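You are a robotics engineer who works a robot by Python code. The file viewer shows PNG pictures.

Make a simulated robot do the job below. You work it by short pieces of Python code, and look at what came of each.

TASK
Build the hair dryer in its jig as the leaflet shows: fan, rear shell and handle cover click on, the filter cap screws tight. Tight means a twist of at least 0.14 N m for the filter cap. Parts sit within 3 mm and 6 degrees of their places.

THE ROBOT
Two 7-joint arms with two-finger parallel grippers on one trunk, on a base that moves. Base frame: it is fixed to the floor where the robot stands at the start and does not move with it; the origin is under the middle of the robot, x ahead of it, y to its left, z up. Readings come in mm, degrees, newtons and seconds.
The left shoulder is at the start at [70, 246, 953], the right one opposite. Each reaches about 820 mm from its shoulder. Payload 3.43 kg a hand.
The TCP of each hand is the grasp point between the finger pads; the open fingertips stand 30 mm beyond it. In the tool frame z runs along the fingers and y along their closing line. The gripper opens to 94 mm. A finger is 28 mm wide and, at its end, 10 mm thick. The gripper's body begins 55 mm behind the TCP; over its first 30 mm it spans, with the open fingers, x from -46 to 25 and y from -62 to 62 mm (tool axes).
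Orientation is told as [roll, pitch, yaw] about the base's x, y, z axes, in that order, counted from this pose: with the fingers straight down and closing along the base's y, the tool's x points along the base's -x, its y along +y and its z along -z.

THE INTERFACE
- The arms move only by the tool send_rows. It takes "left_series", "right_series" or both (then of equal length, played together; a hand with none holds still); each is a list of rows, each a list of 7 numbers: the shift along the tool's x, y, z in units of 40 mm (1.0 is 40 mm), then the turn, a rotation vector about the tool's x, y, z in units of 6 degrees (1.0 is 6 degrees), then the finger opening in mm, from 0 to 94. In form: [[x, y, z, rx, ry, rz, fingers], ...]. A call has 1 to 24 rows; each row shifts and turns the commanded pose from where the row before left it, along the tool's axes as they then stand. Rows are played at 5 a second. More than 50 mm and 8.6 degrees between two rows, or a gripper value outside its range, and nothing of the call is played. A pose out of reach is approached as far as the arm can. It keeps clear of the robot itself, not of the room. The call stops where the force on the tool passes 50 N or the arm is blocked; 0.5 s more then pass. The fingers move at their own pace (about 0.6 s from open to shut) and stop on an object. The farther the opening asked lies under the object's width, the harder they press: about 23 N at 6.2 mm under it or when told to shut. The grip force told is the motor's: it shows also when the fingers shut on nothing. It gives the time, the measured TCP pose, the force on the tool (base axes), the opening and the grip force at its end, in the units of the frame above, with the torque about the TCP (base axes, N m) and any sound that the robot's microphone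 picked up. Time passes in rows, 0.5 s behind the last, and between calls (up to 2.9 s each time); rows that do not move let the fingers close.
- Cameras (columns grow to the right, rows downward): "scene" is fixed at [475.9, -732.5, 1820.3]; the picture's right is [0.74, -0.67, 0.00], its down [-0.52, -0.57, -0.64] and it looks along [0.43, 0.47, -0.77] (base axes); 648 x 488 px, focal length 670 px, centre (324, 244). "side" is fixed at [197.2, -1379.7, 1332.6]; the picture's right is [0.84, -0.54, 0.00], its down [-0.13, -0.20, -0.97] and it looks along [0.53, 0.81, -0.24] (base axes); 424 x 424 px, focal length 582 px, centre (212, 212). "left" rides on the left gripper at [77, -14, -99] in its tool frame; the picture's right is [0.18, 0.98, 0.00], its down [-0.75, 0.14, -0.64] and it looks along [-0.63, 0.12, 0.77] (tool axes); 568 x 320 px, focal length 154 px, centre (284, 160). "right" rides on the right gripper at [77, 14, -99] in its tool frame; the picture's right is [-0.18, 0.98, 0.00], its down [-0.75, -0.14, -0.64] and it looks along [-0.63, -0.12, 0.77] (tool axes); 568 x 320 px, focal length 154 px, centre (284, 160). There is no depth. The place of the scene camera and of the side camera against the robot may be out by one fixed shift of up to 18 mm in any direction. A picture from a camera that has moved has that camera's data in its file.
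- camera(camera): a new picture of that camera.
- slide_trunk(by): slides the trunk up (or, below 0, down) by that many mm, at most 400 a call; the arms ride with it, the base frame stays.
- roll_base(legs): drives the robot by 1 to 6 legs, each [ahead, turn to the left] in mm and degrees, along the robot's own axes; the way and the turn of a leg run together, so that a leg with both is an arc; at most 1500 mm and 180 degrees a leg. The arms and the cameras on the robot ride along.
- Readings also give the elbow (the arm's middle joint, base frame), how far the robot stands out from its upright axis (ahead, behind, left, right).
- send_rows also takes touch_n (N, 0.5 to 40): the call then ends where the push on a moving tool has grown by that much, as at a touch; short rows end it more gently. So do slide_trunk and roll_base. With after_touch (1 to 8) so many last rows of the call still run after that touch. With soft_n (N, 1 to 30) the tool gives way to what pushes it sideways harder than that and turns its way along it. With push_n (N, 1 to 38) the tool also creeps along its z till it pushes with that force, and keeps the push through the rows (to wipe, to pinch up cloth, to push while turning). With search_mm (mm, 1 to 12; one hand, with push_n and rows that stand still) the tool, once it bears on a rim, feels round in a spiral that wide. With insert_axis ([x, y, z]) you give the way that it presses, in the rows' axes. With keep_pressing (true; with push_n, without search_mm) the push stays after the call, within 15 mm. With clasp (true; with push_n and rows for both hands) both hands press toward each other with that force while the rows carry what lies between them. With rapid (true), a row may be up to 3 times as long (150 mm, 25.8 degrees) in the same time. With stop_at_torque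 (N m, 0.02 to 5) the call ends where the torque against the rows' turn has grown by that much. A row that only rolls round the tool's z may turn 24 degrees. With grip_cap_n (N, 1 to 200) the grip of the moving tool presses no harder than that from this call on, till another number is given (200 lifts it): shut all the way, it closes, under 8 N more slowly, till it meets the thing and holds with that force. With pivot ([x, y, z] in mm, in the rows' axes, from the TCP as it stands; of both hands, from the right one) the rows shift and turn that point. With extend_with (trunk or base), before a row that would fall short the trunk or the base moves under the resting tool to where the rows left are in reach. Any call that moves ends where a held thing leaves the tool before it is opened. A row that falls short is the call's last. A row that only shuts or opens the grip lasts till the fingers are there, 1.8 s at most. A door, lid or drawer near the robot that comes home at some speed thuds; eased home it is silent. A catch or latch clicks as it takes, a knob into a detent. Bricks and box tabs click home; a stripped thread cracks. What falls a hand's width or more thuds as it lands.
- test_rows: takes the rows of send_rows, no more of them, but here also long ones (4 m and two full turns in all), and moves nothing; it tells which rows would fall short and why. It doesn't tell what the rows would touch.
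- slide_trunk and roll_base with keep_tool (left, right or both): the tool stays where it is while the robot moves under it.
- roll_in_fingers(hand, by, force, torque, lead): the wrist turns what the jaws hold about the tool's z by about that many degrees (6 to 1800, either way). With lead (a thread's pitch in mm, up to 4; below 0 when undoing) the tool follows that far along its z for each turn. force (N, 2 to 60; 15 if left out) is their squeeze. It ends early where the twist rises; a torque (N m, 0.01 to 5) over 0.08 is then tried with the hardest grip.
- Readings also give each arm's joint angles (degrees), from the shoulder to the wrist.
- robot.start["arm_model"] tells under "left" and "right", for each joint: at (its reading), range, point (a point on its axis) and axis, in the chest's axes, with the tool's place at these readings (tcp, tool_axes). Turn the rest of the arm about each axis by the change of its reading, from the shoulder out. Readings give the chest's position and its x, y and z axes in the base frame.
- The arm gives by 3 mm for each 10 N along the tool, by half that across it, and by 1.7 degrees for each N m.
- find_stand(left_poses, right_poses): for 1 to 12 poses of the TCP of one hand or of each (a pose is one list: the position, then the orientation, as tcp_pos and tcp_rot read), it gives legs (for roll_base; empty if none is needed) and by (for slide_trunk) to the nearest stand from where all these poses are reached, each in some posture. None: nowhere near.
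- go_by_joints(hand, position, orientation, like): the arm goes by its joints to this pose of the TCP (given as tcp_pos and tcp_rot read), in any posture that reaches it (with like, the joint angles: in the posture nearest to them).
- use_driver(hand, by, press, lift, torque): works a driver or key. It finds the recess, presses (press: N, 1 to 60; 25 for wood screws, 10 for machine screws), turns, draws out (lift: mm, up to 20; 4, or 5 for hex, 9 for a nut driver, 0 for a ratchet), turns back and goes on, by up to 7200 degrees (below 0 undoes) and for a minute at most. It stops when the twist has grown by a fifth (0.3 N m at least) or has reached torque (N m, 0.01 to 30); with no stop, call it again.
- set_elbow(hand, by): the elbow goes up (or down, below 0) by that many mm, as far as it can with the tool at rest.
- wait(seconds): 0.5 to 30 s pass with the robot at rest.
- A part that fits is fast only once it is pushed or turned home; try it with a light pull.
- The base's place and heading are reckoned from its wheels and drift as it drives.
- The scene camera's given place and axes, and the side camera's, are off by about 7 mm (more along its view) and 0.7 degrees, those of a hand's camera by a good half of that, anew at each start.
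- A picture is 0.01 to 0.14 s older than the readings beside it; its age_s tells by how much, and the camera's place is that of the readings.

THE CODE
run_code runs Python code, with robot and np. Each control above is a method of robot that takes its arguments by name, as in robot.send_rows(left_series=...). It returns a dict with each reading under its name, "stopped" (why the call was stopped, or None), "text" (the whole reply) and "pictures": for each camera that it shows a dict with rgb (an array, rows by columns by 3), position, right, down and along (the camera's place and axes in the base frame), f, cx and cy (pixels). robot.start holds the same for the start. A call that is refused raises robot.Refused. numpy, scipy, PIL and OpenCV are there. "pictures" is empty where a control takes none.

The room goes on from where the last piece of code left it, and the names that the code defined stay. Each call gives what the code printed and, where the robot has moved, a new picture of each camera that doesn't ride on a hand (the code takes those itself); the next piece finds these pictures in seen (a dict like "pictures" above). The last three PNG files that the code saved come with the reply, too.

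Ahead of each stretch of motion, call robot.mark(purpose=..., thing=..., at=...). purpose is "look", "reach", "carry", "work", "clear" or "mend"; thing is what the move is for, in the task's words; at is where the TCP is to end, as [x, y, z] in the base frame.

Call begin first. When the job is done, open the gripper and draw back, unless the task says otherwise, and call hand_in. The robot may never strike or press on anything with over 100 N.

Request:
begin()

```text
The code runs in /workdir/runs/start0.
time: 0.0
left_tcp_pos: [552.4, 201.1, 1151.2]
left_tcp_rot: [-0.1, -0.1, 0.0]
left_contact_force: [0.5, -0.1, -0.1]
left_torque: [-0.02, 0.0, 0.0]
left_gripper_width: 94.1
left_finger_force: 0.1
left_joint angles: [143.3, -0.1, 16.1, 28.1, 56.7, -156.3, 75.7]
left_elbow: [265.9, 239.6, 1165.9]
right_tcp_pos: [333.0, -134.7, 1210.1]
right_tcp_rot: [0.0, 0.0, 0.0]
right_contact_force: [0.3, 0.2, -0.1]
right_torque: [-0.01, -0.01, 0.03]
right_gripper_width: 94.0
right_finger_force: 0.0
right_joint angles: [169.6, 23.5, 59.2, 75.3, 48.9, -162.2, 120.8]
right_elbow: [137.3, -339.6, 1222.5]
trunk travel left (down, up): [-533.0, 307.0]
robot x, y, heading: [-0.2, -1.5, -0.1]
stands out: [605.0, 272.0, 309.0, 418.0]
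chest position: [0.4, -0.2, 952.8]
chest axes: [[1.0, 0.0, -0.0001], [0.0, 1.0, 0.0], [0.0001, 0.0, 1.0]]
at 0 s; pictures: scene, side
```

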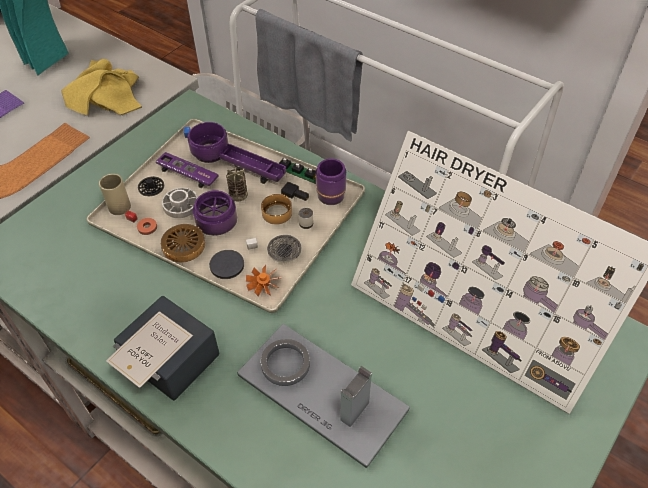

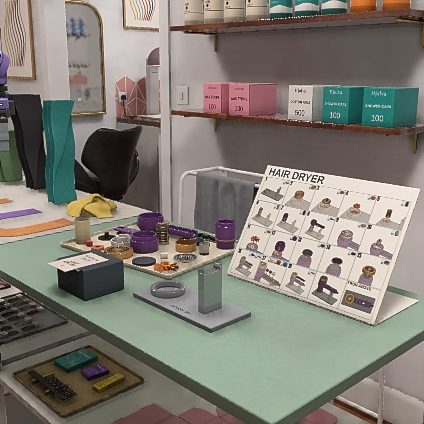

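```python
import numpy as np, cv2
from PIL import Image
print(robot.start.keys())
for k,v in robot.start['pictures'].items():
    print(k,{a:b for a,b in v.items() if a!='rgb'})
def save(img,name,box=None,s=1):
    im=Image.fromarray(np.asarray(img).astype(np.uint8))
    if box: im=im.crop(box)
    if s!=1: im=im.resize((int(im.width*s),int(im.height*s)),Image.BICUBIC)
    im.save(name); return name
sc=robot.start['pictures']['scene']
save(sc['rgb'],'a.png',(340,120,648,420),4)
save(sc['rgb'],'b.png',(80,105,380,320),4)
L=robot.camera(camera='left');R=robot.camera(camera='right')
print(L.keys())
lp=L['pictures']['left'];rp=R['pictures']['right']
save(np.vstack([lp['rgb'],rp['rgb']]),'c.png',None,2)
print({a:b for a,b in lp.items() if a!='rgb'})
print(robot.start['arm_model'])
```

```text
dict_keys(['stopped', 'text', 'time', 'left_tcp_pos', 'left_tcp_rot', 'left_contact_force', 'left_torque', 'left_gripper_width', 'left_finger_force', 'left_joint angles', 'left_elbow', 'right_tcp_pos', 'right_tcp_rot', 'right_contact_force', 'right_torque', 'right_gripper_width', 'right_finger_force', 'right_joint angles', 'right_elbow', 'trunk travel left (down, up)', 'robot x, y, heading', 'stands out', 'chest position', 'chest axes', 'pictures', 'arm_model'])
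scene {'position': array([ 475.9, -732.5, 1820.3]), 'right': array([ 0.7381, -0.6747,  0.    ]), 'down': array([-0.5191, -0.5679, -0.6388]), 'along': array([ 0.431 ,  0.4715, -0.7694]), 'f': 670.4, 'cx': 324.0, 'cy': 244.0, 'age_s': 0.038}
right {'position': array([ 255. , -120.3, 1311.1]), 'right': array([1.820e-01, 9.833e-01, 7.000e-04]), 'down': array([ 0.7533, -0.1399,  0.6426]), 'along': array([ 0.632 , -0.1165, -0.7662]), 'f': 154.4, 'cx': 284.0, 'cy': 160.0, 'age_s': 0.029}
left {'position': array([ 473.5,  187. , 1249.5]), 'right': array([-1.827e-01,  9.832e-01, -1.000e-04]), 'down': array([0.7529, 0.1399, 0.6432]), 'along': array([ 0.6323,  0.1175, -0.7658]), 'f': 154.4, 'cx': 284.0, 'cy': 160.0, 'age_s': 0.05}
side {'position': array([  197.2, -1379.7,  1332.6]), 'right': array([ 0.8397, -0.5431,  0.    ]), 'down': array([-0.1307, -0.202 , -0.9706]), 'along': array([ 0.5272,  0.815 , -0.2406]), 'f': 582.5, 'cx': 212.0, 'cy': 212.0, 'age_s': 0.048}
dict_keys(['stopped', 'text', 'taken', 'pictures'])
{'position': array([ 473.5,  187. , 1249.5]), 'right': array([-1.827e-01,  9.832e-01, -1.000e-04]), 'down': array([0.7529, 0.1399, 0.6432]), 'along': array([ 0.6323,  0.1175, -0.7658]), 'f': 154.4, 'cx': 284.0, 'cy': 160.0, 'age_s': 0.05}
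{'left': {'at': [143.35, -0.11, 16.08, 28.09, 56.71, -156.31, 75.65], 'range': [[-66.0, 170.0], [-23.0, 147.0], [-147.0, 147.0], [2.0, 144.0], [-164.0, 164.0], [-164.0, 164.0], [-172.0, 172.0]], 'point': [[69.9, 177.1, 0.1], [69.9, 246.3, 0.1], [121.7, 246.1, 69.8], [265.6, 237.5, 215.4], [348.9, 230.6, 288.4], [551.2, 200.6, 387.9], [551.3, 200.6, 332.9]], 'axis': [[0.0, -1.0, 0.0], [-0.8023, 0.0, 0.5969], [-0.5969, 0.0018, -0.8023], [0.2233, 0.9609, -0.1639], [-0.8894, 0.132, -0.4376], [-0.8397, -0.2143, 0.499], [-0.0013, -0.0003, 1.0]], 'slides': [False, False, False, False, False, False, False], 'tcp': [551.5, 200.7, 197.9], 'tool_axes': [[-1.0, 0.0005, -0.0013], [0.0005, 1.0, 0.0003], [0.0013, 0.0003, -1.0]]}, 'right': {'at': [169.6, 23.47, 59.18, 75.3, 48.91, -162.19, 120.84], 'range': [[-66.0, 170.0], [-23.0, 147.0], [-147.0, 147.0], [2.0, 144.0], [-164.0, 164.0], [-164.0, 164.0], [-172.0, 172.0]], 'point': [[69.9, -177.1, 0.1], [69.9, -246.3, 0.1], [84.3, -280.9, 78.4], [134.6, -338.2, 268.6], [198.1, -284.8, 342.4], [332.1, -134.5, 448.1], [332.2, -134.5, 393.1]], 'axis': [[0.0, -1.0, 0.0], [0.9836, 0.0, -0.1804], [0.1655, -0.3982, 0.9022], [-0.8079, 0.47, 0.3556], [0.5891, 0.6609, 0.4648], [0.7437, 0.4449, -0.4991], [0.0011, 0.0007, -1.0]], 'slides': [False, False, False, False, False, False, False], 'tcp': [332.3, -134.4, 258.1], 'tool_axes': [[-1.0, -0.0009, -0.0011], [-0.0009, 1.0, 0.0007], [0.0011, 0.0007, -1.0]]}}
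at 0 s; pictures: a.png, b.png, c.png
```

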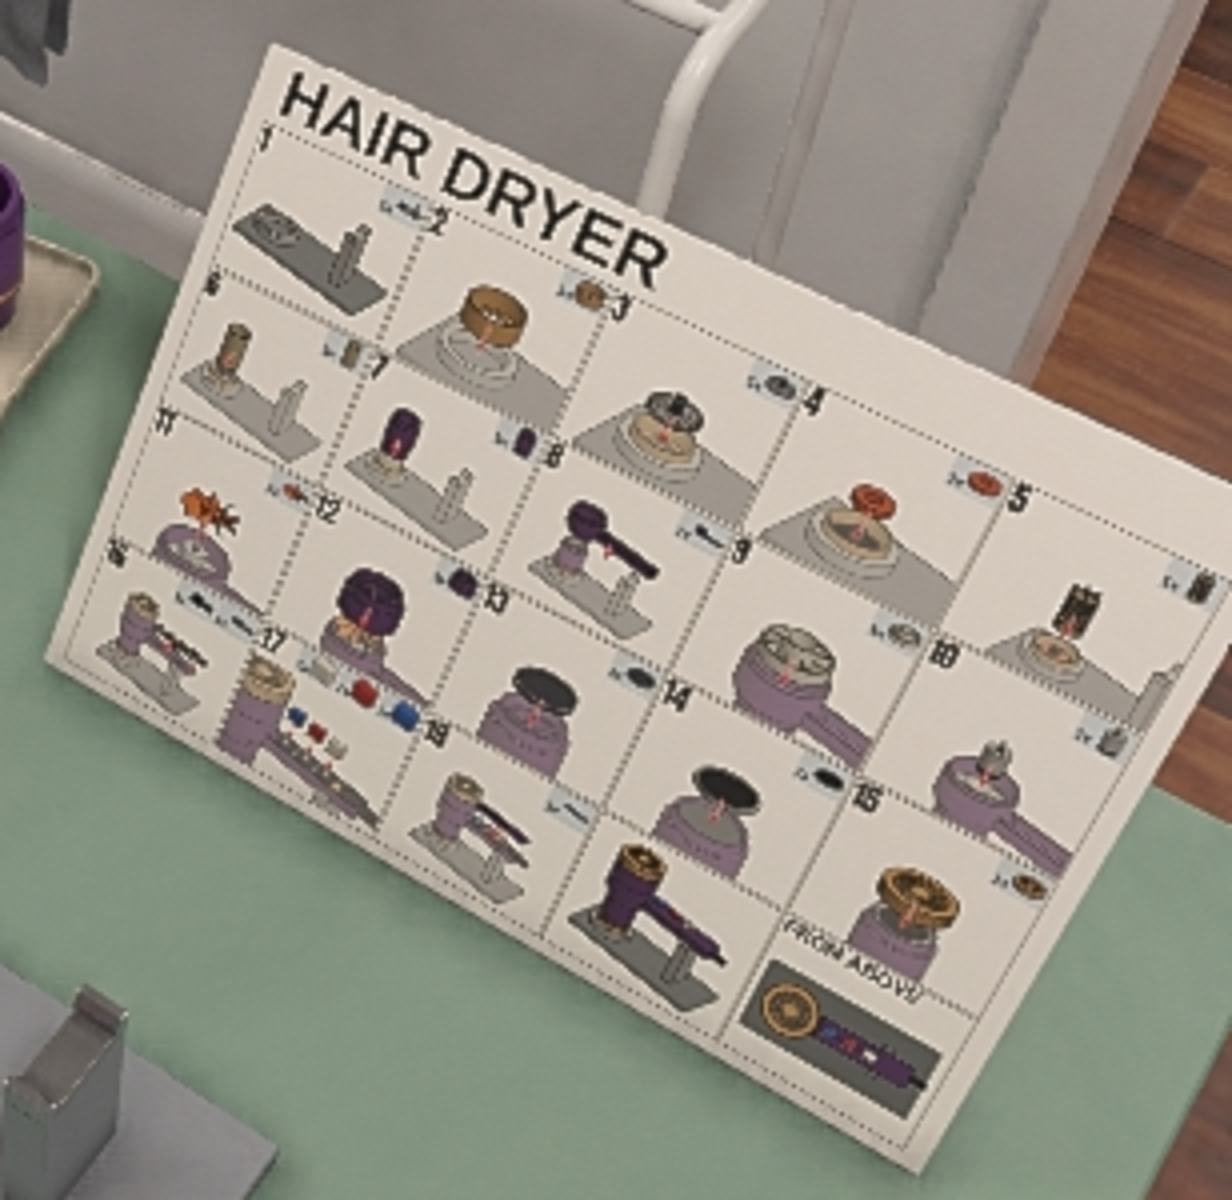

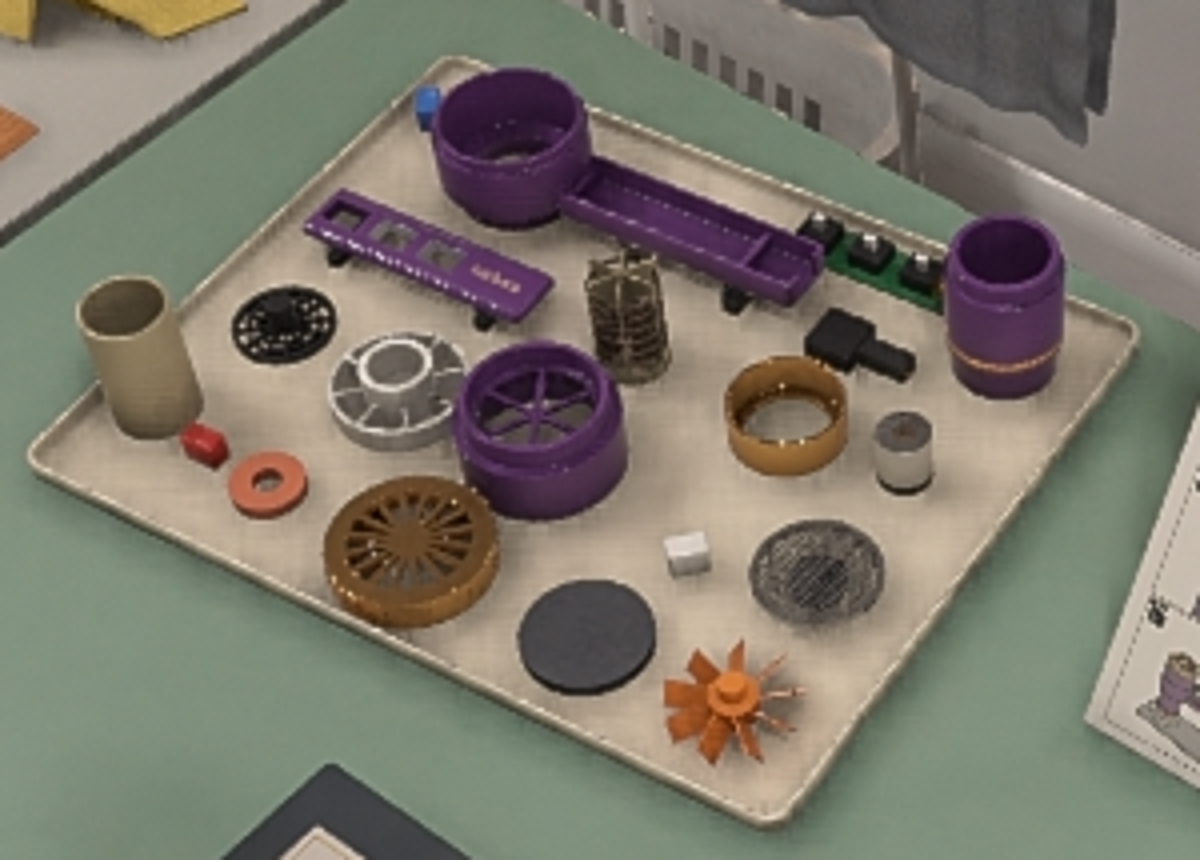

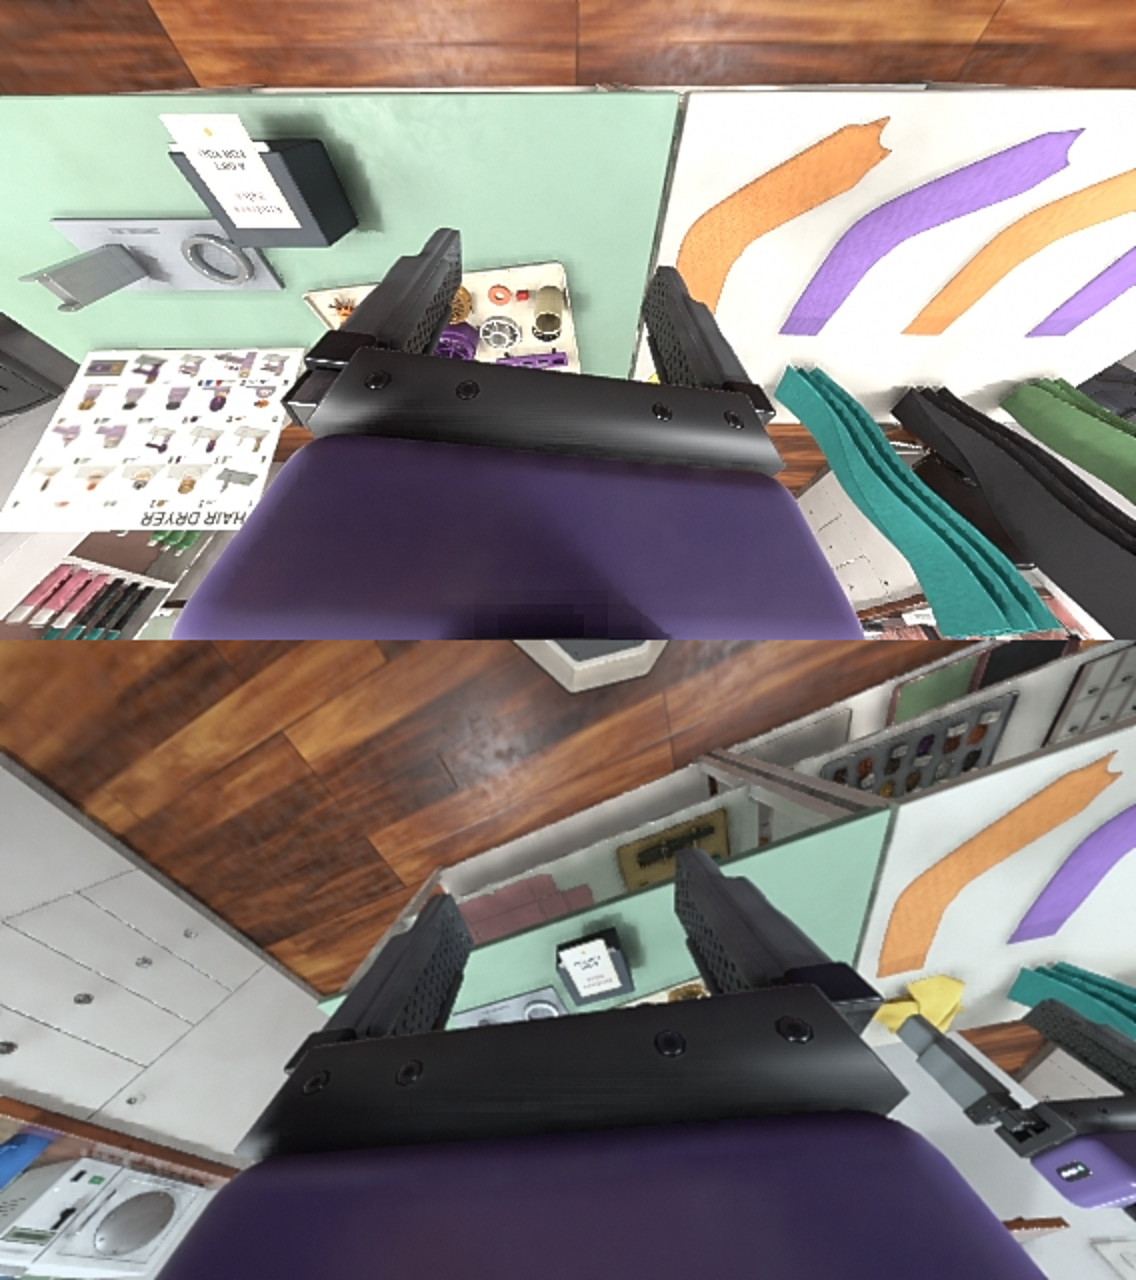

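```python
def avg(cam,n=12):
    ps=[robot.camera(camera=cam)['pictures'][cam] for i in range(n)]
    p=dict(ps[-1]); p['rgb']=np.mean([q['rgb'].astype(np.float32) for q in ps],0)
    return p
S0=avg('scene',16); D0=avg('side',16); L0=avg('left',8); R0=avg('right',8)
def rect(img,src,W,H):
    M=cv2.getPerspectiveTransform(np.float32(src),np.float32([[0,0],[W,0],[W,H],[0,H]]))
    return np.clip(cv2.warpPerspective(img,M,(W,H),flags=cv2.INTER_LANCZOS4),0,255)
src=[[408,130.5],[662,254],[569.5,413],[351,285]]
Rr=rect(S0['rgb'],src,2000,1500)
def sharp(im,s=4,a=0.8): return np.clip(im+a*(im-cv2.GaussianBlur(im,(0,0),s)),0,255)
Rr=sharp(Rr,6,1.0)
save(Rr,'a.png',(0,150,1250,850))
save(Rr,'b.png',(0,780,1250,1500))
save(Rr,'c.png',(1150,150,2000,1500))
```

```text
at 0 s; pictures: a.png, b.png, c.png
```

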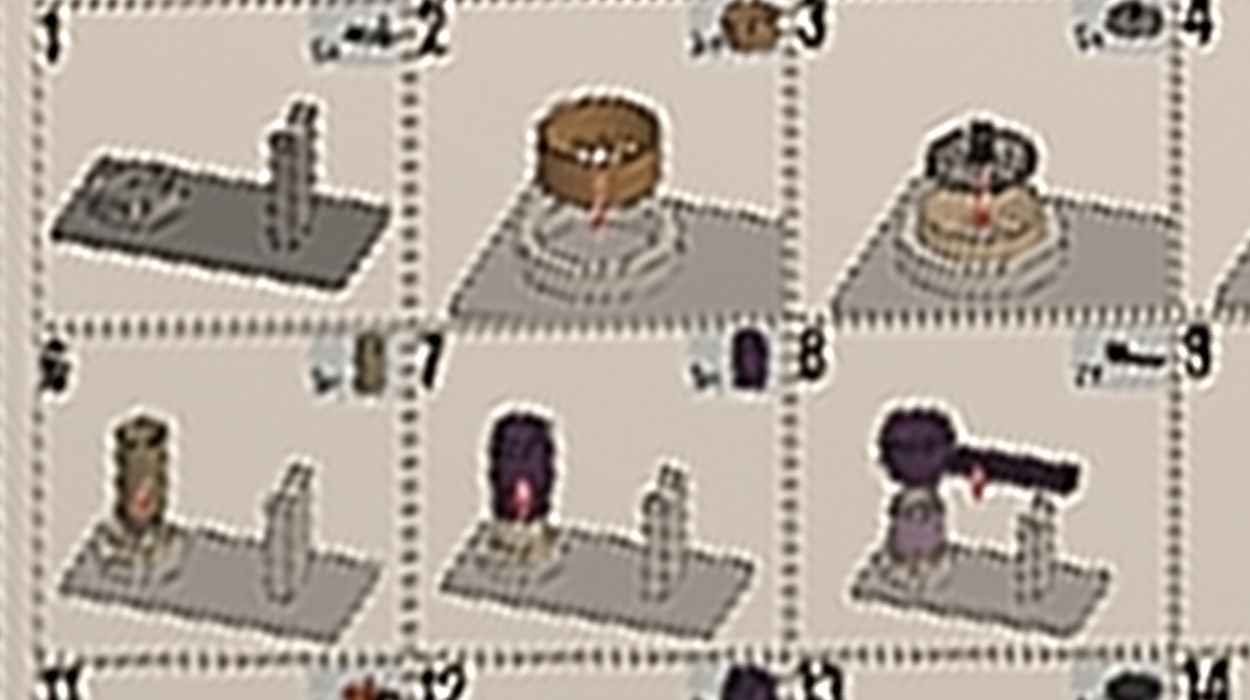

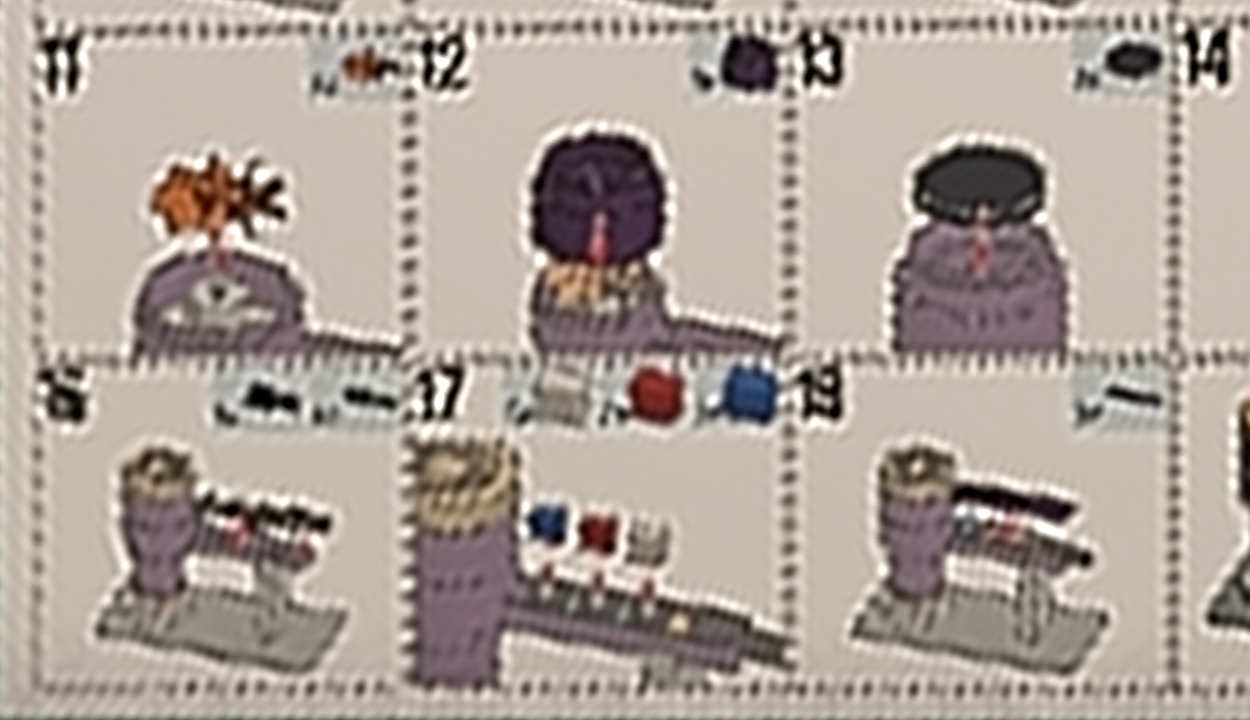

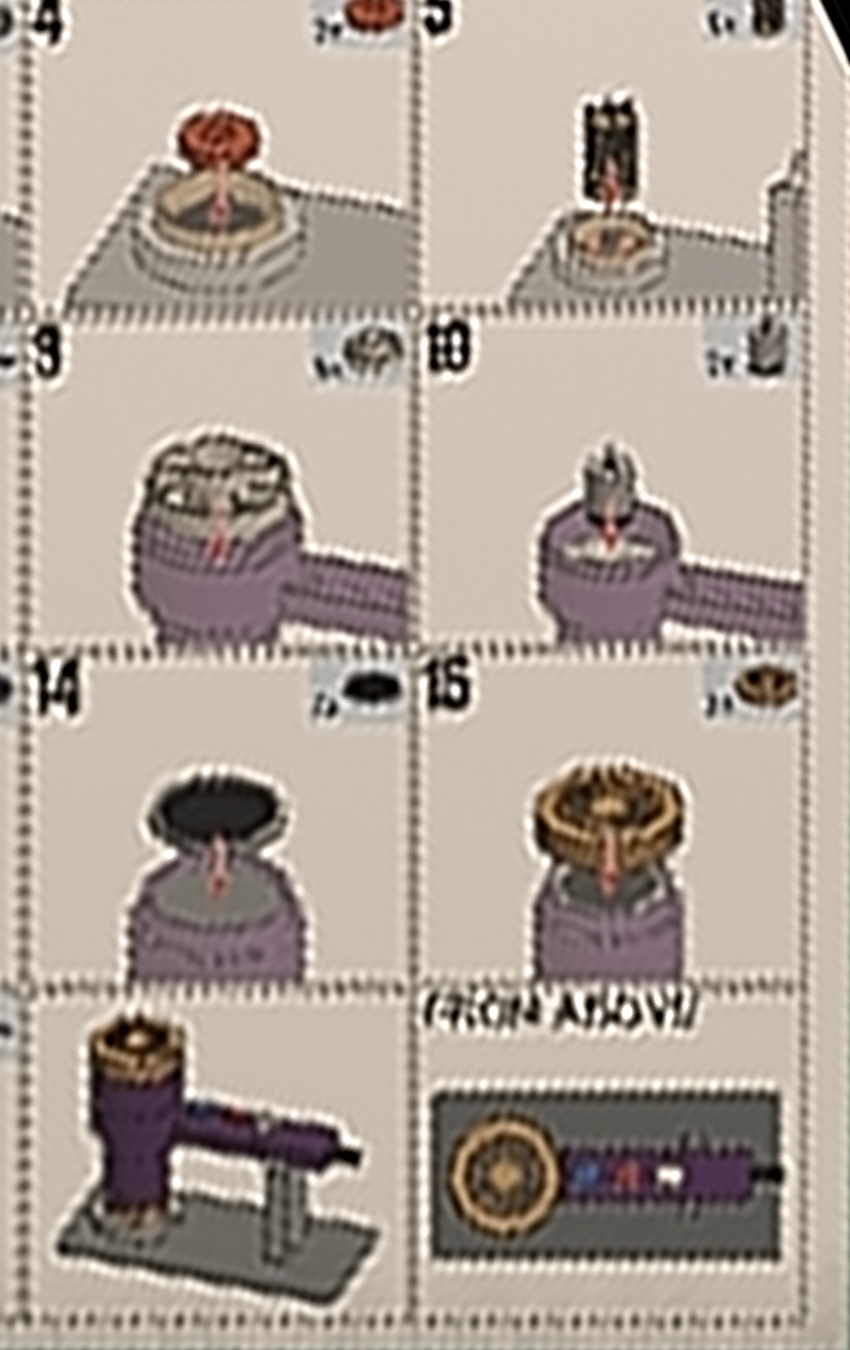

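```python
def grid(p,box,s,name,step=10,gain=1.0,sh=0):
    img=np.clip(np.asarray(p['rgb'],np.float32)*gain,0,255)
    x0,y0,x1,y1=box
    c=img[y0:y1,x0:x1]
    c=cv2.resize(c,None,fx=s,fy=s,interpolation=cv2.INTER_CUBIC)
    if sh: c=sharp(c,s*0.8,sh)
    c=np.ascontiguousarray(np.clip(c,0,255).astype(np.uint8))
    # pixel coordinate u (continuous, pixel centre = i+0.5)
    if step:
        for u in range((x0//step+1)*step,x1,step):
            X=int((u-x0)*s); cv2.line(c,(X,0),(X,8),(255,255,0),1); cv2.putText(c,str(u),(X-12,20),0,0.4,(255,255,0),1)
        for v in range((y0//step+1)*step,y1,step):
            Y=int((v-y0)*s); cv2.line(c,(0,Y),(8,Y),(255,255,0),1); cv2.putText(c,str(v),(10,Y+4),0,0.4,(255,255,0),1)
    Image.fromarray(c).save(name); return c
grid(D0,(50,195,260,340),6,'a.png',sh=0.6)
grid(S0,(225,315,420,475),6,'b.png',sh=0.6)
grid(L0,(0,40,300,200),4,'c.png',sh=0.6)
def ray(p,u,v):
    d=p['along']+p['right']*(u-p['cx'])/p['f']+p['down']*(v-p['cy'])/p['f']
    return d/np.linalg.norm(d)
def proj(p,X):
    X=np.asarray(X,float)-p['position']
    z=X@p['along']
    return np.stack([p['cx']+p['f']*(X@p['right'])/z,p['cy']+p['f']*(X@p['down'])/z],-1)
def onz(p,u,v,z):
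    d=ray(p,u,v); return p['position']+d*(z-p['position'][2])/d[2]
def tri(obs):
    A=np.zeros((3,3));b=np.zeros(3)
    for p,u,v in obs:
        d=ray(p,u,v);M=np.eye(3)-np.outer(d,d);A+=M;b+=M@p['position']
    X=np.linalg.solve(A,b)
    return X,[np.round(proj(p,X)-[u,v],1) for p,u,v in obs]
```

```text
at 0 s; pictures: a.png, b.png, c.png
```

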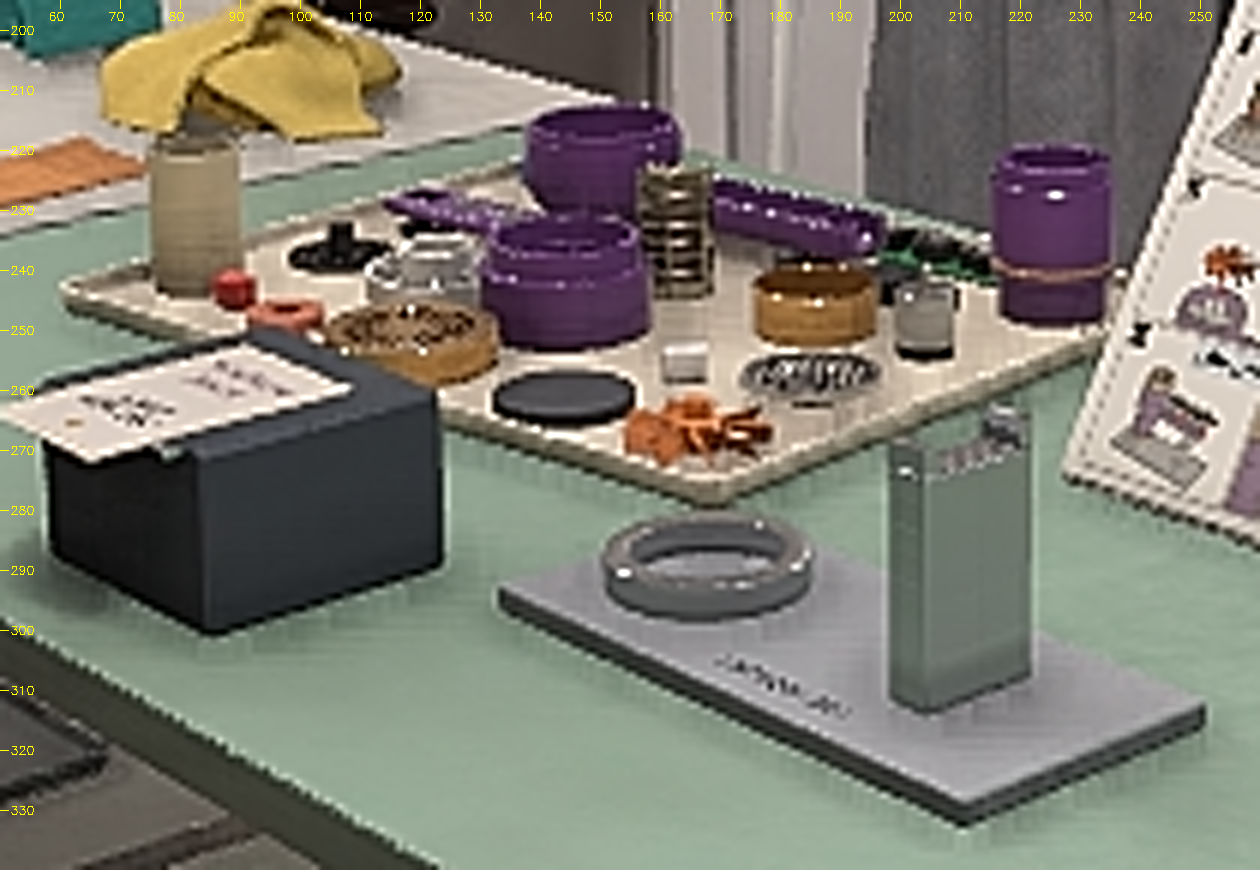

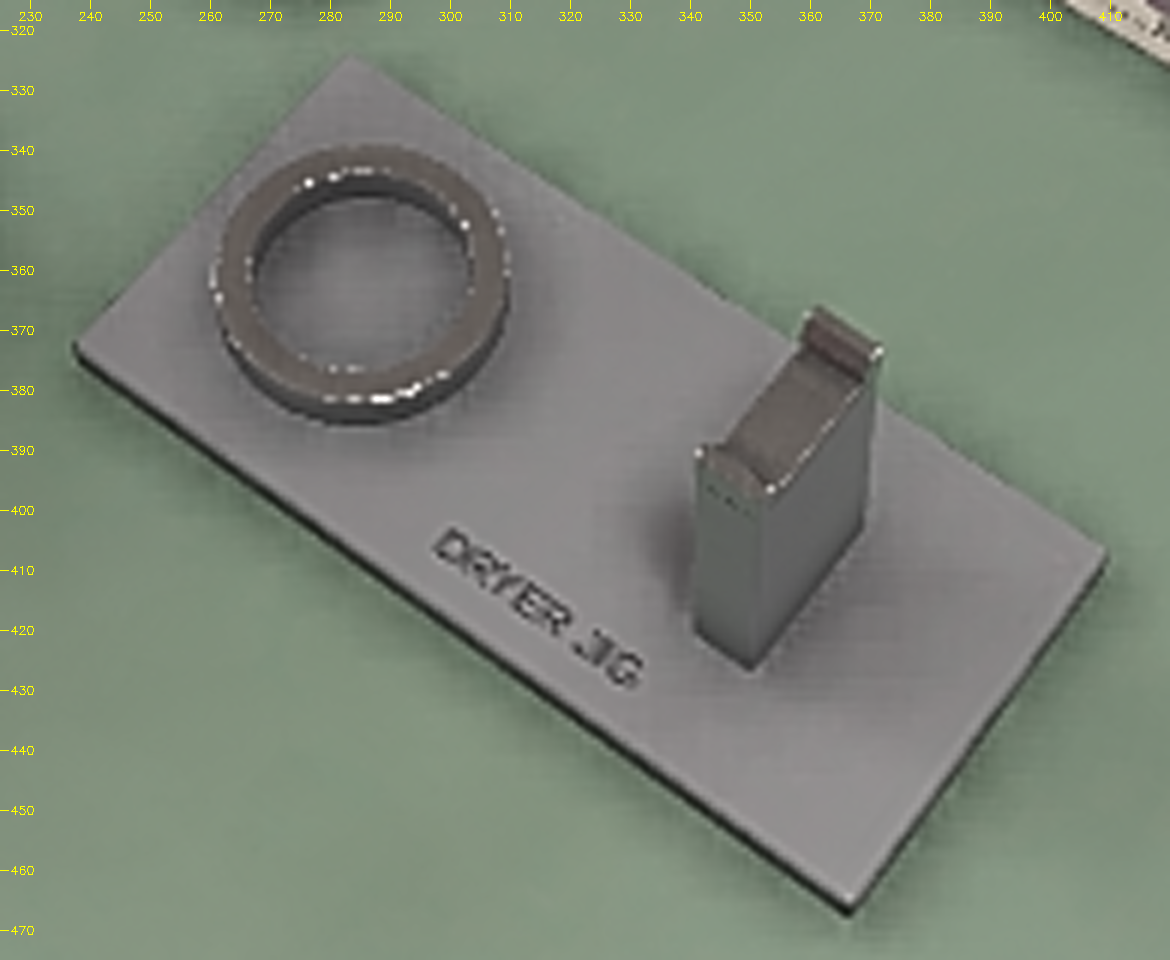

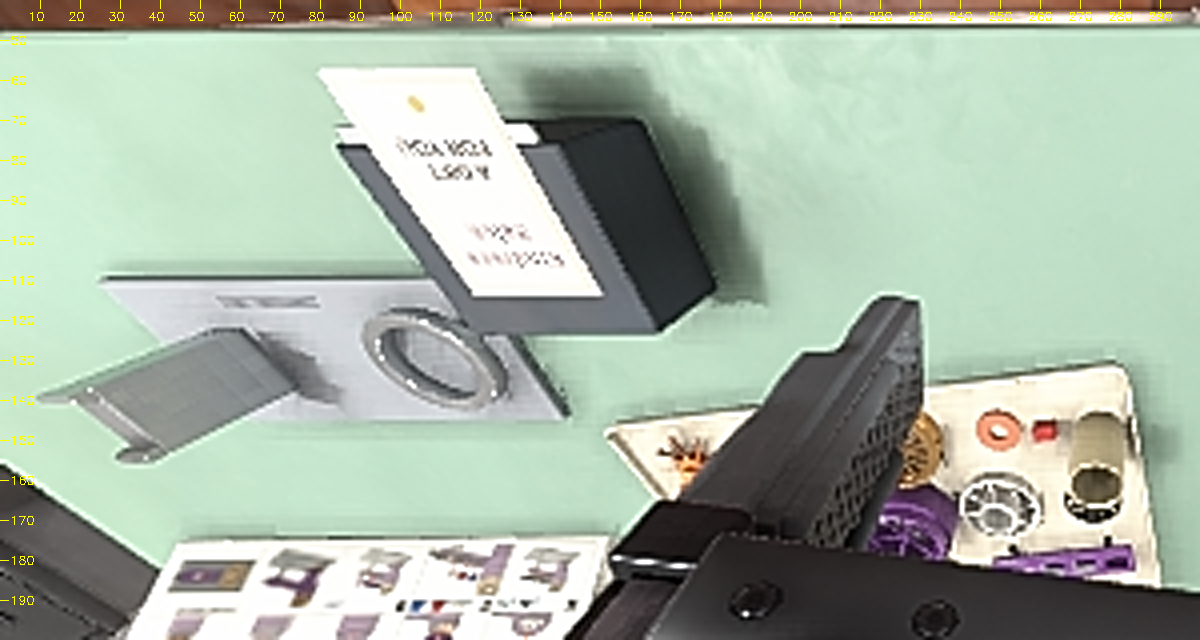

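```python
pts={
'jig_fl':[(S0,237.3,372.3),(D0,133,293)],
'jig_fr':[(S0,366.5,465.3),(D0,210.5,329),(L0,25.5,109.5)],
'jig_br':[(S0,409.6,406.7),(D0,251,312)],
'jig_bl':[(S0,283.6,323.5),(L0,142,144.8)],
'ring':[(S0,285,360.3),(D0,168,286.5),(L0,108.5,129.5)],
'tray_fr':[(S0,272,311),(D0,169.5,276.5),(L0,151,147)],
'tray_fl':[(S0,87,219),(D0,60,243),(L0,281.5,131.5)],
'washer':[(S0,147,225),(D0,97.5,246.3),(L0,249.5,147.5)],
'sleevetop':[(S0,110.5,181.5),(D0,82.5,219),(L0,274,161)],
'fan':[(S0,263,276.5),(D0,165.5,262),(L0,171,156.5)],
}
for k,o in pts.items():
    X,r=tri(o); X2,r2=tri(o[:2]); print(k,X.round(1),r,X2.round(1))
grid(S0,(80,110,230,250),8,'a.png',sh=0.6)
grid(S0,(215,130,375,250),8,'b.png',sh=0.6)
grid(S0,(150,185,320,315),7,'c.png',sh=0.6)
```

```text
jig_fl [ 732.2 -230.1  830. ] [array([-3.8,  1.2]), array([ 2.9, -0.3])] [ 732.2 -230.1  830. ]
jig_fr [ 775.5 -488.6  831.8] [array([-4.7,  3.9]), array([ 2.3, -0.4]), array([1.1, 1.9])] [ 779.4 -486.   830.1]
jig_br [ 896.3 -464.4  831.2] [array([-4.4,  1.3]), array([ 3.4, -0.8])] [ 896.3 -464.4  831.2]
jig_bl [ 847.9 -216.7  832.8] [array([-1.9,  3.9]), array([0.7, 2.3])] [ 847.9 -216.7  832.8]
ring [ 794.3 -278.2  847.6] [array([-4.6,  4.5]), array([1.6, 0.1]), array([0.8, 2.7])] [ 799.9 -273.8  846.1]
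tray_fr [ 847.1 -185.9  835.7] [array([-2.1,  4.8]), array([ 0.8, -1.1]), array([1.2, 1.8])] [ 855.3 -174.9  828.3]
tray_fl [713.5 225.7 836.9] [array([-4. ,  4.9]), array([ 1.8, -0.4]), array([0.6, 2.6])] [720.7 241.  830.6]
washer [791.3 132.3 837.8] [array([-3.9,  4.9]), array([ 1.7, -0.3]), array([0.6, 2.5])] [799.1 145.5 832.5]
sleevetop [780.7 216.  901.4] [array([-2.9,  5.2]), array([ 1.3, -0.2]), array([0.8, 2.8])] [788.7 232.4 896.1]
fan [ 871.9 -124.7  849.1] [array([-4.6,  6.3]), array([ 1.7, -0.3]), array([0.8, 3.1])] [ 881.7 -113.5  844.4]
at 0 s; pictures: a.png, b.png, c.png
```

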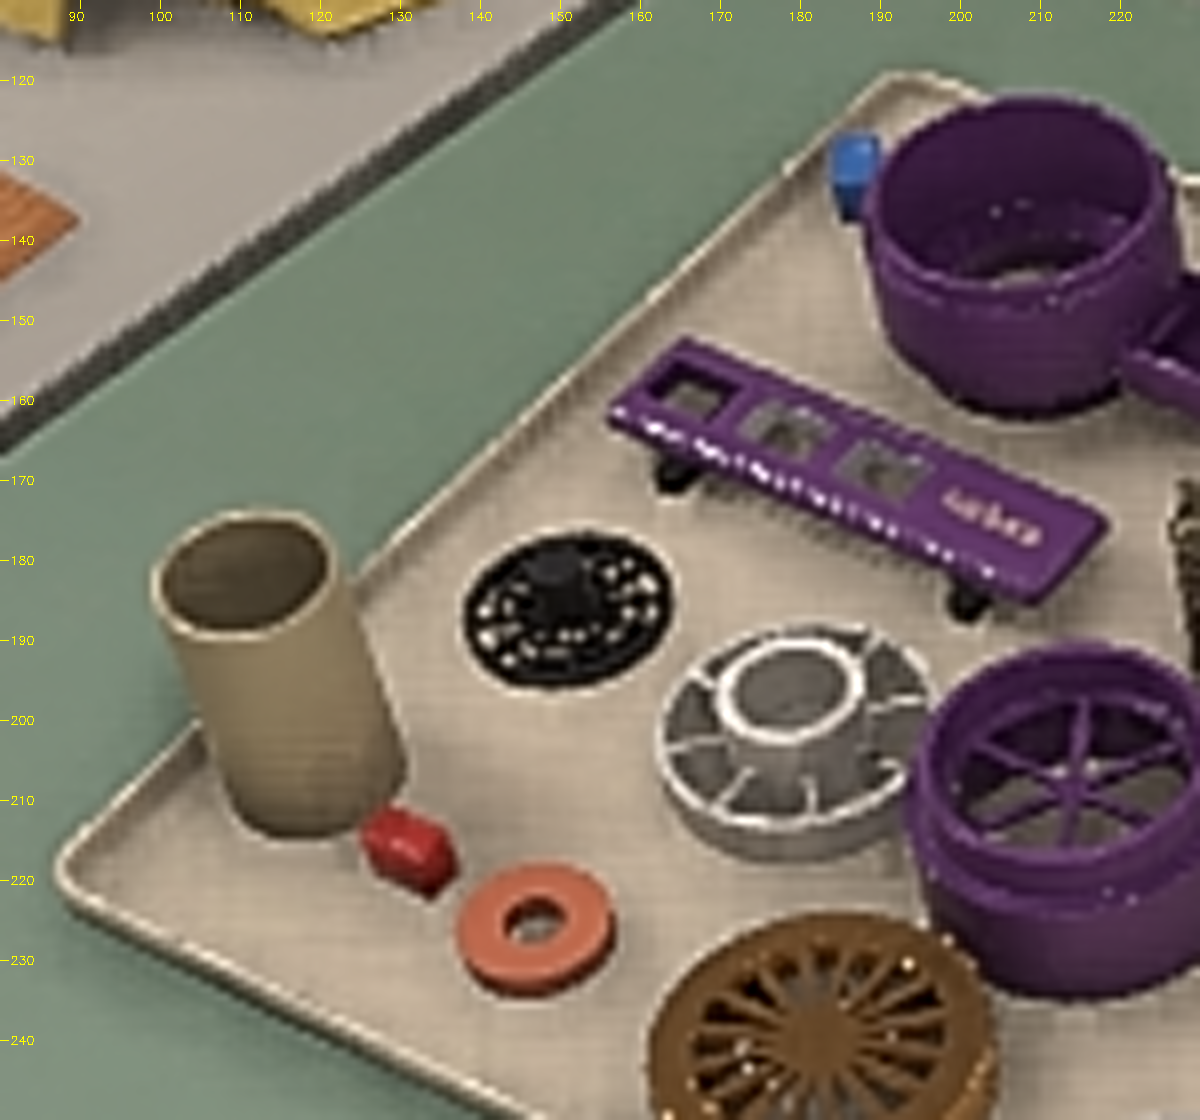

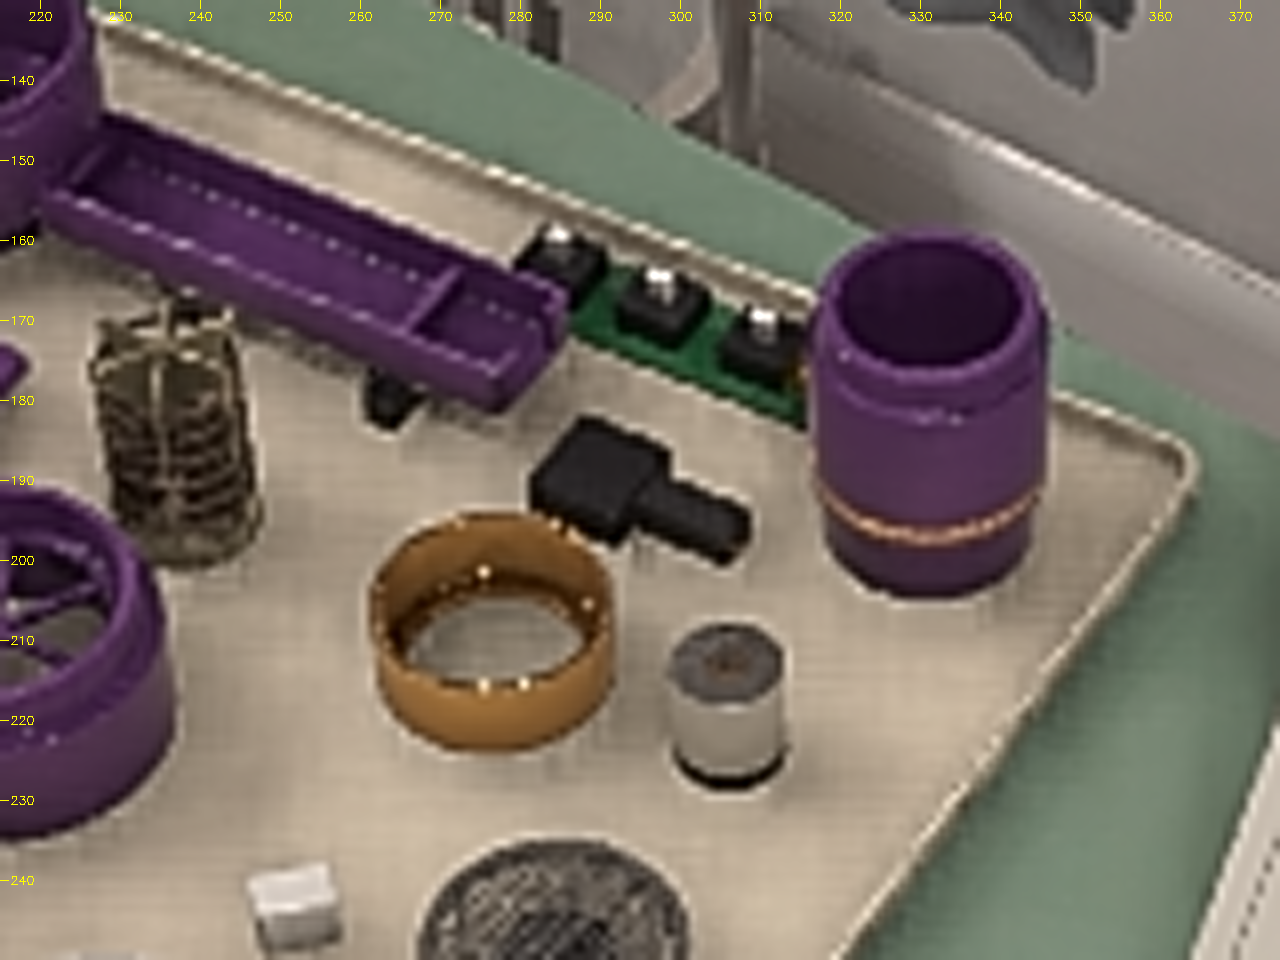

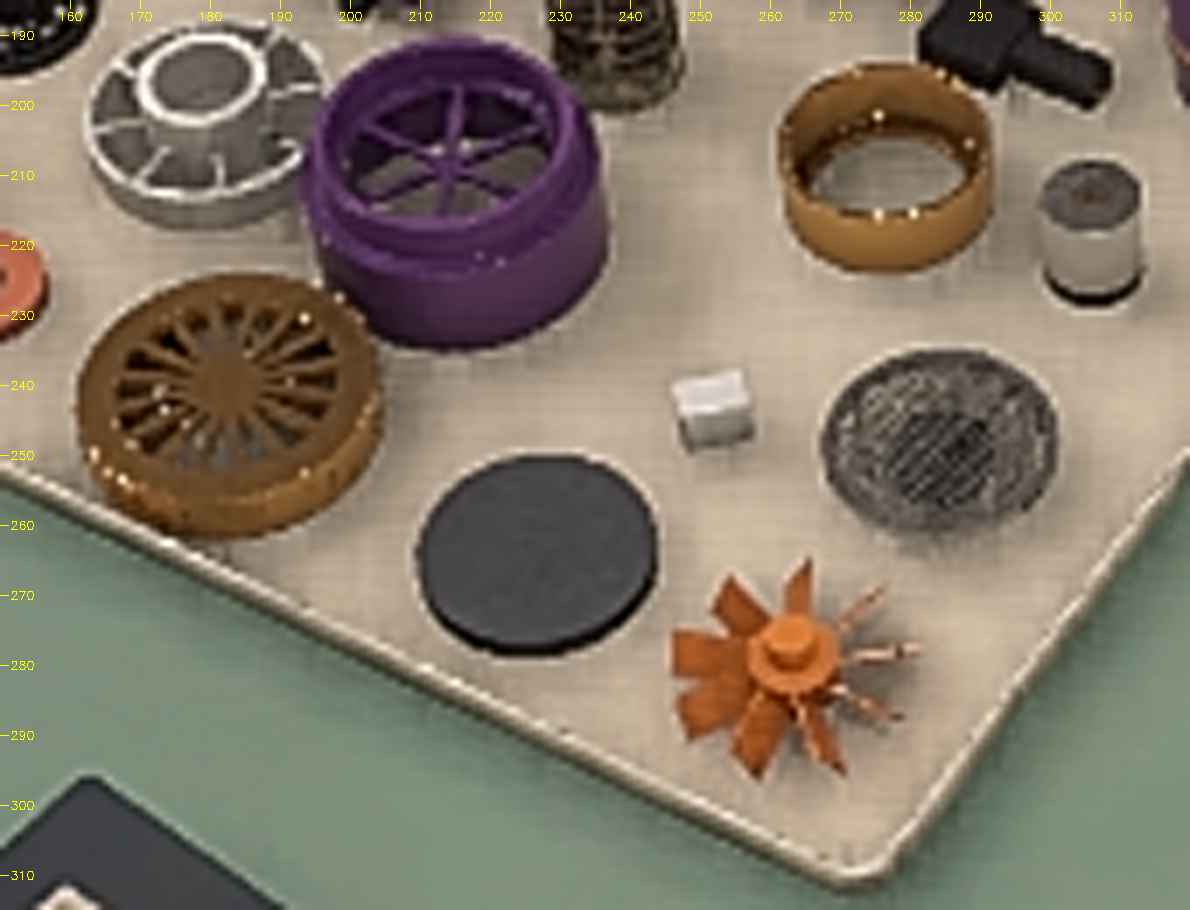

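```python
np.set_printoptions(suppress=True,precision=2,linewidth=160)
for u in (20,150,284,335): print('edge',onz(L0,u,47,824))
rough={'nozzle':(276.5,204.5,850),'grille':(151,186,834),'washer':(147,225,836),'heater':(235.5,171,890),'sleeve':(110.5,181.5,898),'barrel':(331,167.5,905),'body':(207,133.5,880),
'mount':(179,196,855),'motor':(306,212.7,862),'fan':(263,276.5,850),'rear':(213.5,203.5,875),'foam':(226.7,263.5,836),'mesh':(284.3,247.5,842),'cap':(182.5,239.5,846),
'board':(297.5,166,842),'cord':(290,188,842),'blue':(187,128,843),'red':(131,214,843),'white':(251.5,241,843),'cover':(186.5,168,845),'handle_end':(281,172,860)}
RP={}
for k,(u,v,z) in rough.items():
    X=onz(S0,u,v,z)+[-3,-12,0]; RP[k]=X
    th=np.radians(10.5); print(k,X.round(0),np.round([X[0]*np.cos(th)+X[1]*np.sin(th),-X[0]*np.sin(th)+X[1]*np.cos(th)]))
for k,X in {'ring':(794,-278),'post':onz(S0,356,383,925),'edge':onz(L0,284,47,824)}.items(): print(k,X,np.round([X[0]*np.cos(th)+X[1]*np.sin(th),-X[0]*np.sin(th)+X[1]*np.cos(th)]))
P=lambda X,yaw=10,z=None:[float(X[0]),float(X[1]),float(X[2] if z is None else z),0,0,yaw]
jig=[[794,-278,870,0,0,10],[794,-278,1060,0,0,10],[825,-440,980,0,0,10]]
for name,kw in {'left all':dict(left_poses=[P(RP[k],z=865) for k in ('barrel','board','body','blue','sleeve','fan')]+jig),
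 'right all':dict(right_poses=[P(RP[k],z=865) for k in ('barrel','board','body','blue','sleeve','fan')]+jig),
 'left tray':dict(left_poses=[P(RP[k],z=865) for k in ('barrel','board','body','blue','sleeve','fan')]),
 'left tray, right jig':dict(left_poses=[P(RP[k],z=865) for k in ('barrel','board','body','blue','sleeve','fan')],right_poses=jig),
 }.items():
    try:
        r=robot.find_stand(**kw); print(name,r['text'])
    except Exception as e: print(name,e)
```

```text
edge [ 608.98 -386.36  824.  ]
edge [ 556.04 -101.44  824.  ]
edge [501.47 192.2  824.  ]
edge [480.7  303.95 824.  ]
nozzle [1016.  -12.  850.] [ 996. -196.]
grille [867. 215. 834.] [892.  53.]
washer [802. 128. 836.] [811. -21.]
heater [991.  83. 890.] [990. -99.]
sleeve [790. 216. 898.] [817.  68.]
barrel [1127.  -49.  905.] [1099. -254.]
body [1022.  222.  880.] [1045.   32.]
mount [884. 133. 855.] [894. -30.]
motor [1037.  -76.  862.] [1006. -263.]
fan [ 883. -132.  850.] [ 845. -291.]
rear [914.  54. 875.] [ 908. -114.]
foam [859. -54. 836.] [ 834. -209.]
mesh [ 960. -101.  842.] [ 925. -274.]
cap [828.  42. 846.] [ 822. -109.]
board [1123.   50.  842.] [1114. -156.]
cord [1070.   11.  842.] [1054. -184.]
blue [1022.  305.  843.] [1060.  114.]
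red [792. 167. 843.] [809.  20.]
white [924. -47. 843.] [ 900. -215.]
cover [947. 199. 845.] [967.  23.]
handle_end [1075.   44.  860.] [1065. -152.]
ring (794, -278) [ 730. -418.]
post [ 831.9  -413.29  925.  ] [ 743. -558.]
edge [501.47 192.2  824.  ] [528.  98.]
left all legs: None
by: None
right all legs: None
by: None
left tray legs: None
by: None
left tray, right jig legs: None
by: None
at 0 s; pictures: scene, side
```

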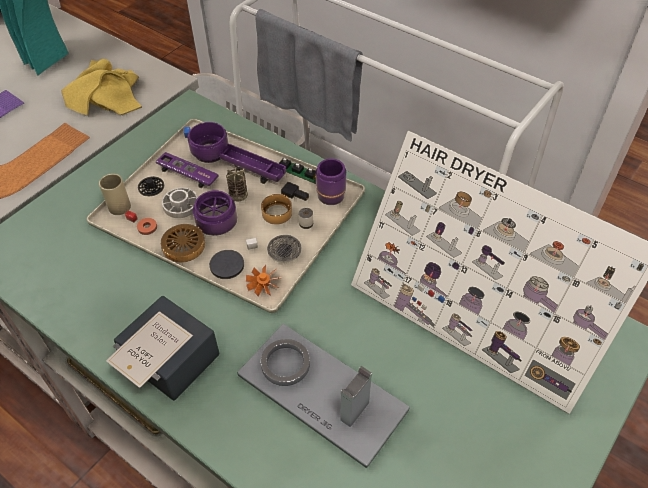

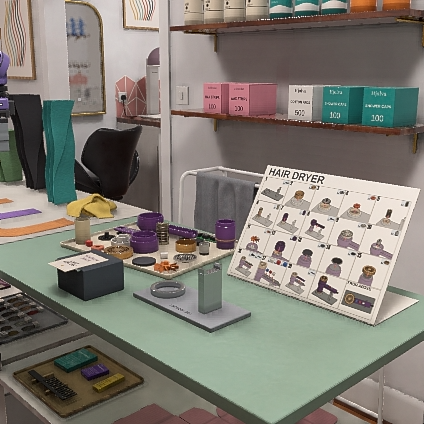

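```python
for k in ('nozzle','barrel','board','body','blue','cord','motor','heater','cover','grille','fan'):
    for hand in ('left','right'):
        for yaw in (10,):
            r=robot.find_stand(**{hand+'_poses':[P(RP[k],yaw=yaw,z=865 if k not in('barrel','heater') else 910)]})
            print(k,hand,yaw,r['text'].replace('\n',' '))
for hand in ('left','right'):
    r=robot.find_stand(**{hand+'_poses':jig}); print('jig',hand,r['text'].replace('\n',' '))
grid(D0,(0,230,424,424),3,'a.png',step=20,gain=1.3)
grid(R0,(130,0,480,200),3.5,'b.png',step=20,gain=1.3)
grid(S0,(0,280,260,488),4,'c.png',step=20,gain=1.3)
```

```text
nozzle left 10 legs: [[0.0, -36.9], [375.0, 0.0], [0.0, 6.9]] by: 100.0
nozzle right 10 legs: [[0.0, 18.4], [237.2, 0.0], [0.0, 41.6]] by: 100.0
barrel left 10 legs: None by: None
barrel right 10 legs: None by: None
board left 10 legs: None by: None
board right 10 legs: None by: None
body left 10 legs: [[0.0, 18.4], [237.2, 0.0], [0.0, -78.4]] by: 100.0
body right 10 legs: [[0.0, 33.7], [270.4, 0.0], [0.0, 26.3]] by: 100.0
blue left 10 legs: [[0.0, 18.4], [237.2, 0.0], [0.0, -78.4]] by: 100.0
blue right 10 legs: [[0.0, 33.7], [270.4, 0.0], [0.0, 26.3]] by: 100.0
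cord left 10 legs: [[0.0, -36.9], [375.0, 0.0], [0.0, 6.9]] by: 100.0
cord right 10 legs: None by: None
motor left 10 legs: [[0.0, -45.0], [424.3, 0.0], [0.0, -15.0]] by: 100.0
motor right 10 legs: [[0.0, -36.9], [375.0, 0.0], [0.0, 96.9]] by: 100.0
heater left 10 legs: [[0.0, -36.9], [375.0, 0.0], [0.0, 6.9]] by: 100.0
heater right 10 legs: [[0.0, 33.7], [270.4, 0.0], [0.0, 26.3]] by: 100.0
cover left 10 legs: [[0.0, 18.4], [237.2, 0.0], [0.0, -78.4]] by: 0.0
cover right 10 legs: [[0.0, 33.7], [270.4, 0.0], [0.0, 26.3]] by: 0.0
grille left 10 legs: [[225.0, 0.0], [0.0, -30.0]] by: 0.0
grille right 10 legs: [[0.0, 45.0], [212.1, 0.0], [0.0, 15.0]] by: 0.0
fan left 10 legs: [[0.0, -36.9], [375.0, 0.0], [0.0, 21.9]] by: 0.0
fan right 10 legs: [[225.0, 0.0], [0.0, 30.0]] by: 0.0
jig left legs: [[0.0, -51.3], [480.2, 0.0], [0.0, 36.3]] by: 100.0
jig right legs: [[0.0, -18.4], [237.2, 0.0], [0.0, 33.4]] by: 100.0
at 0 s; pictures: scene, side, a.png, b.png, c.png
```

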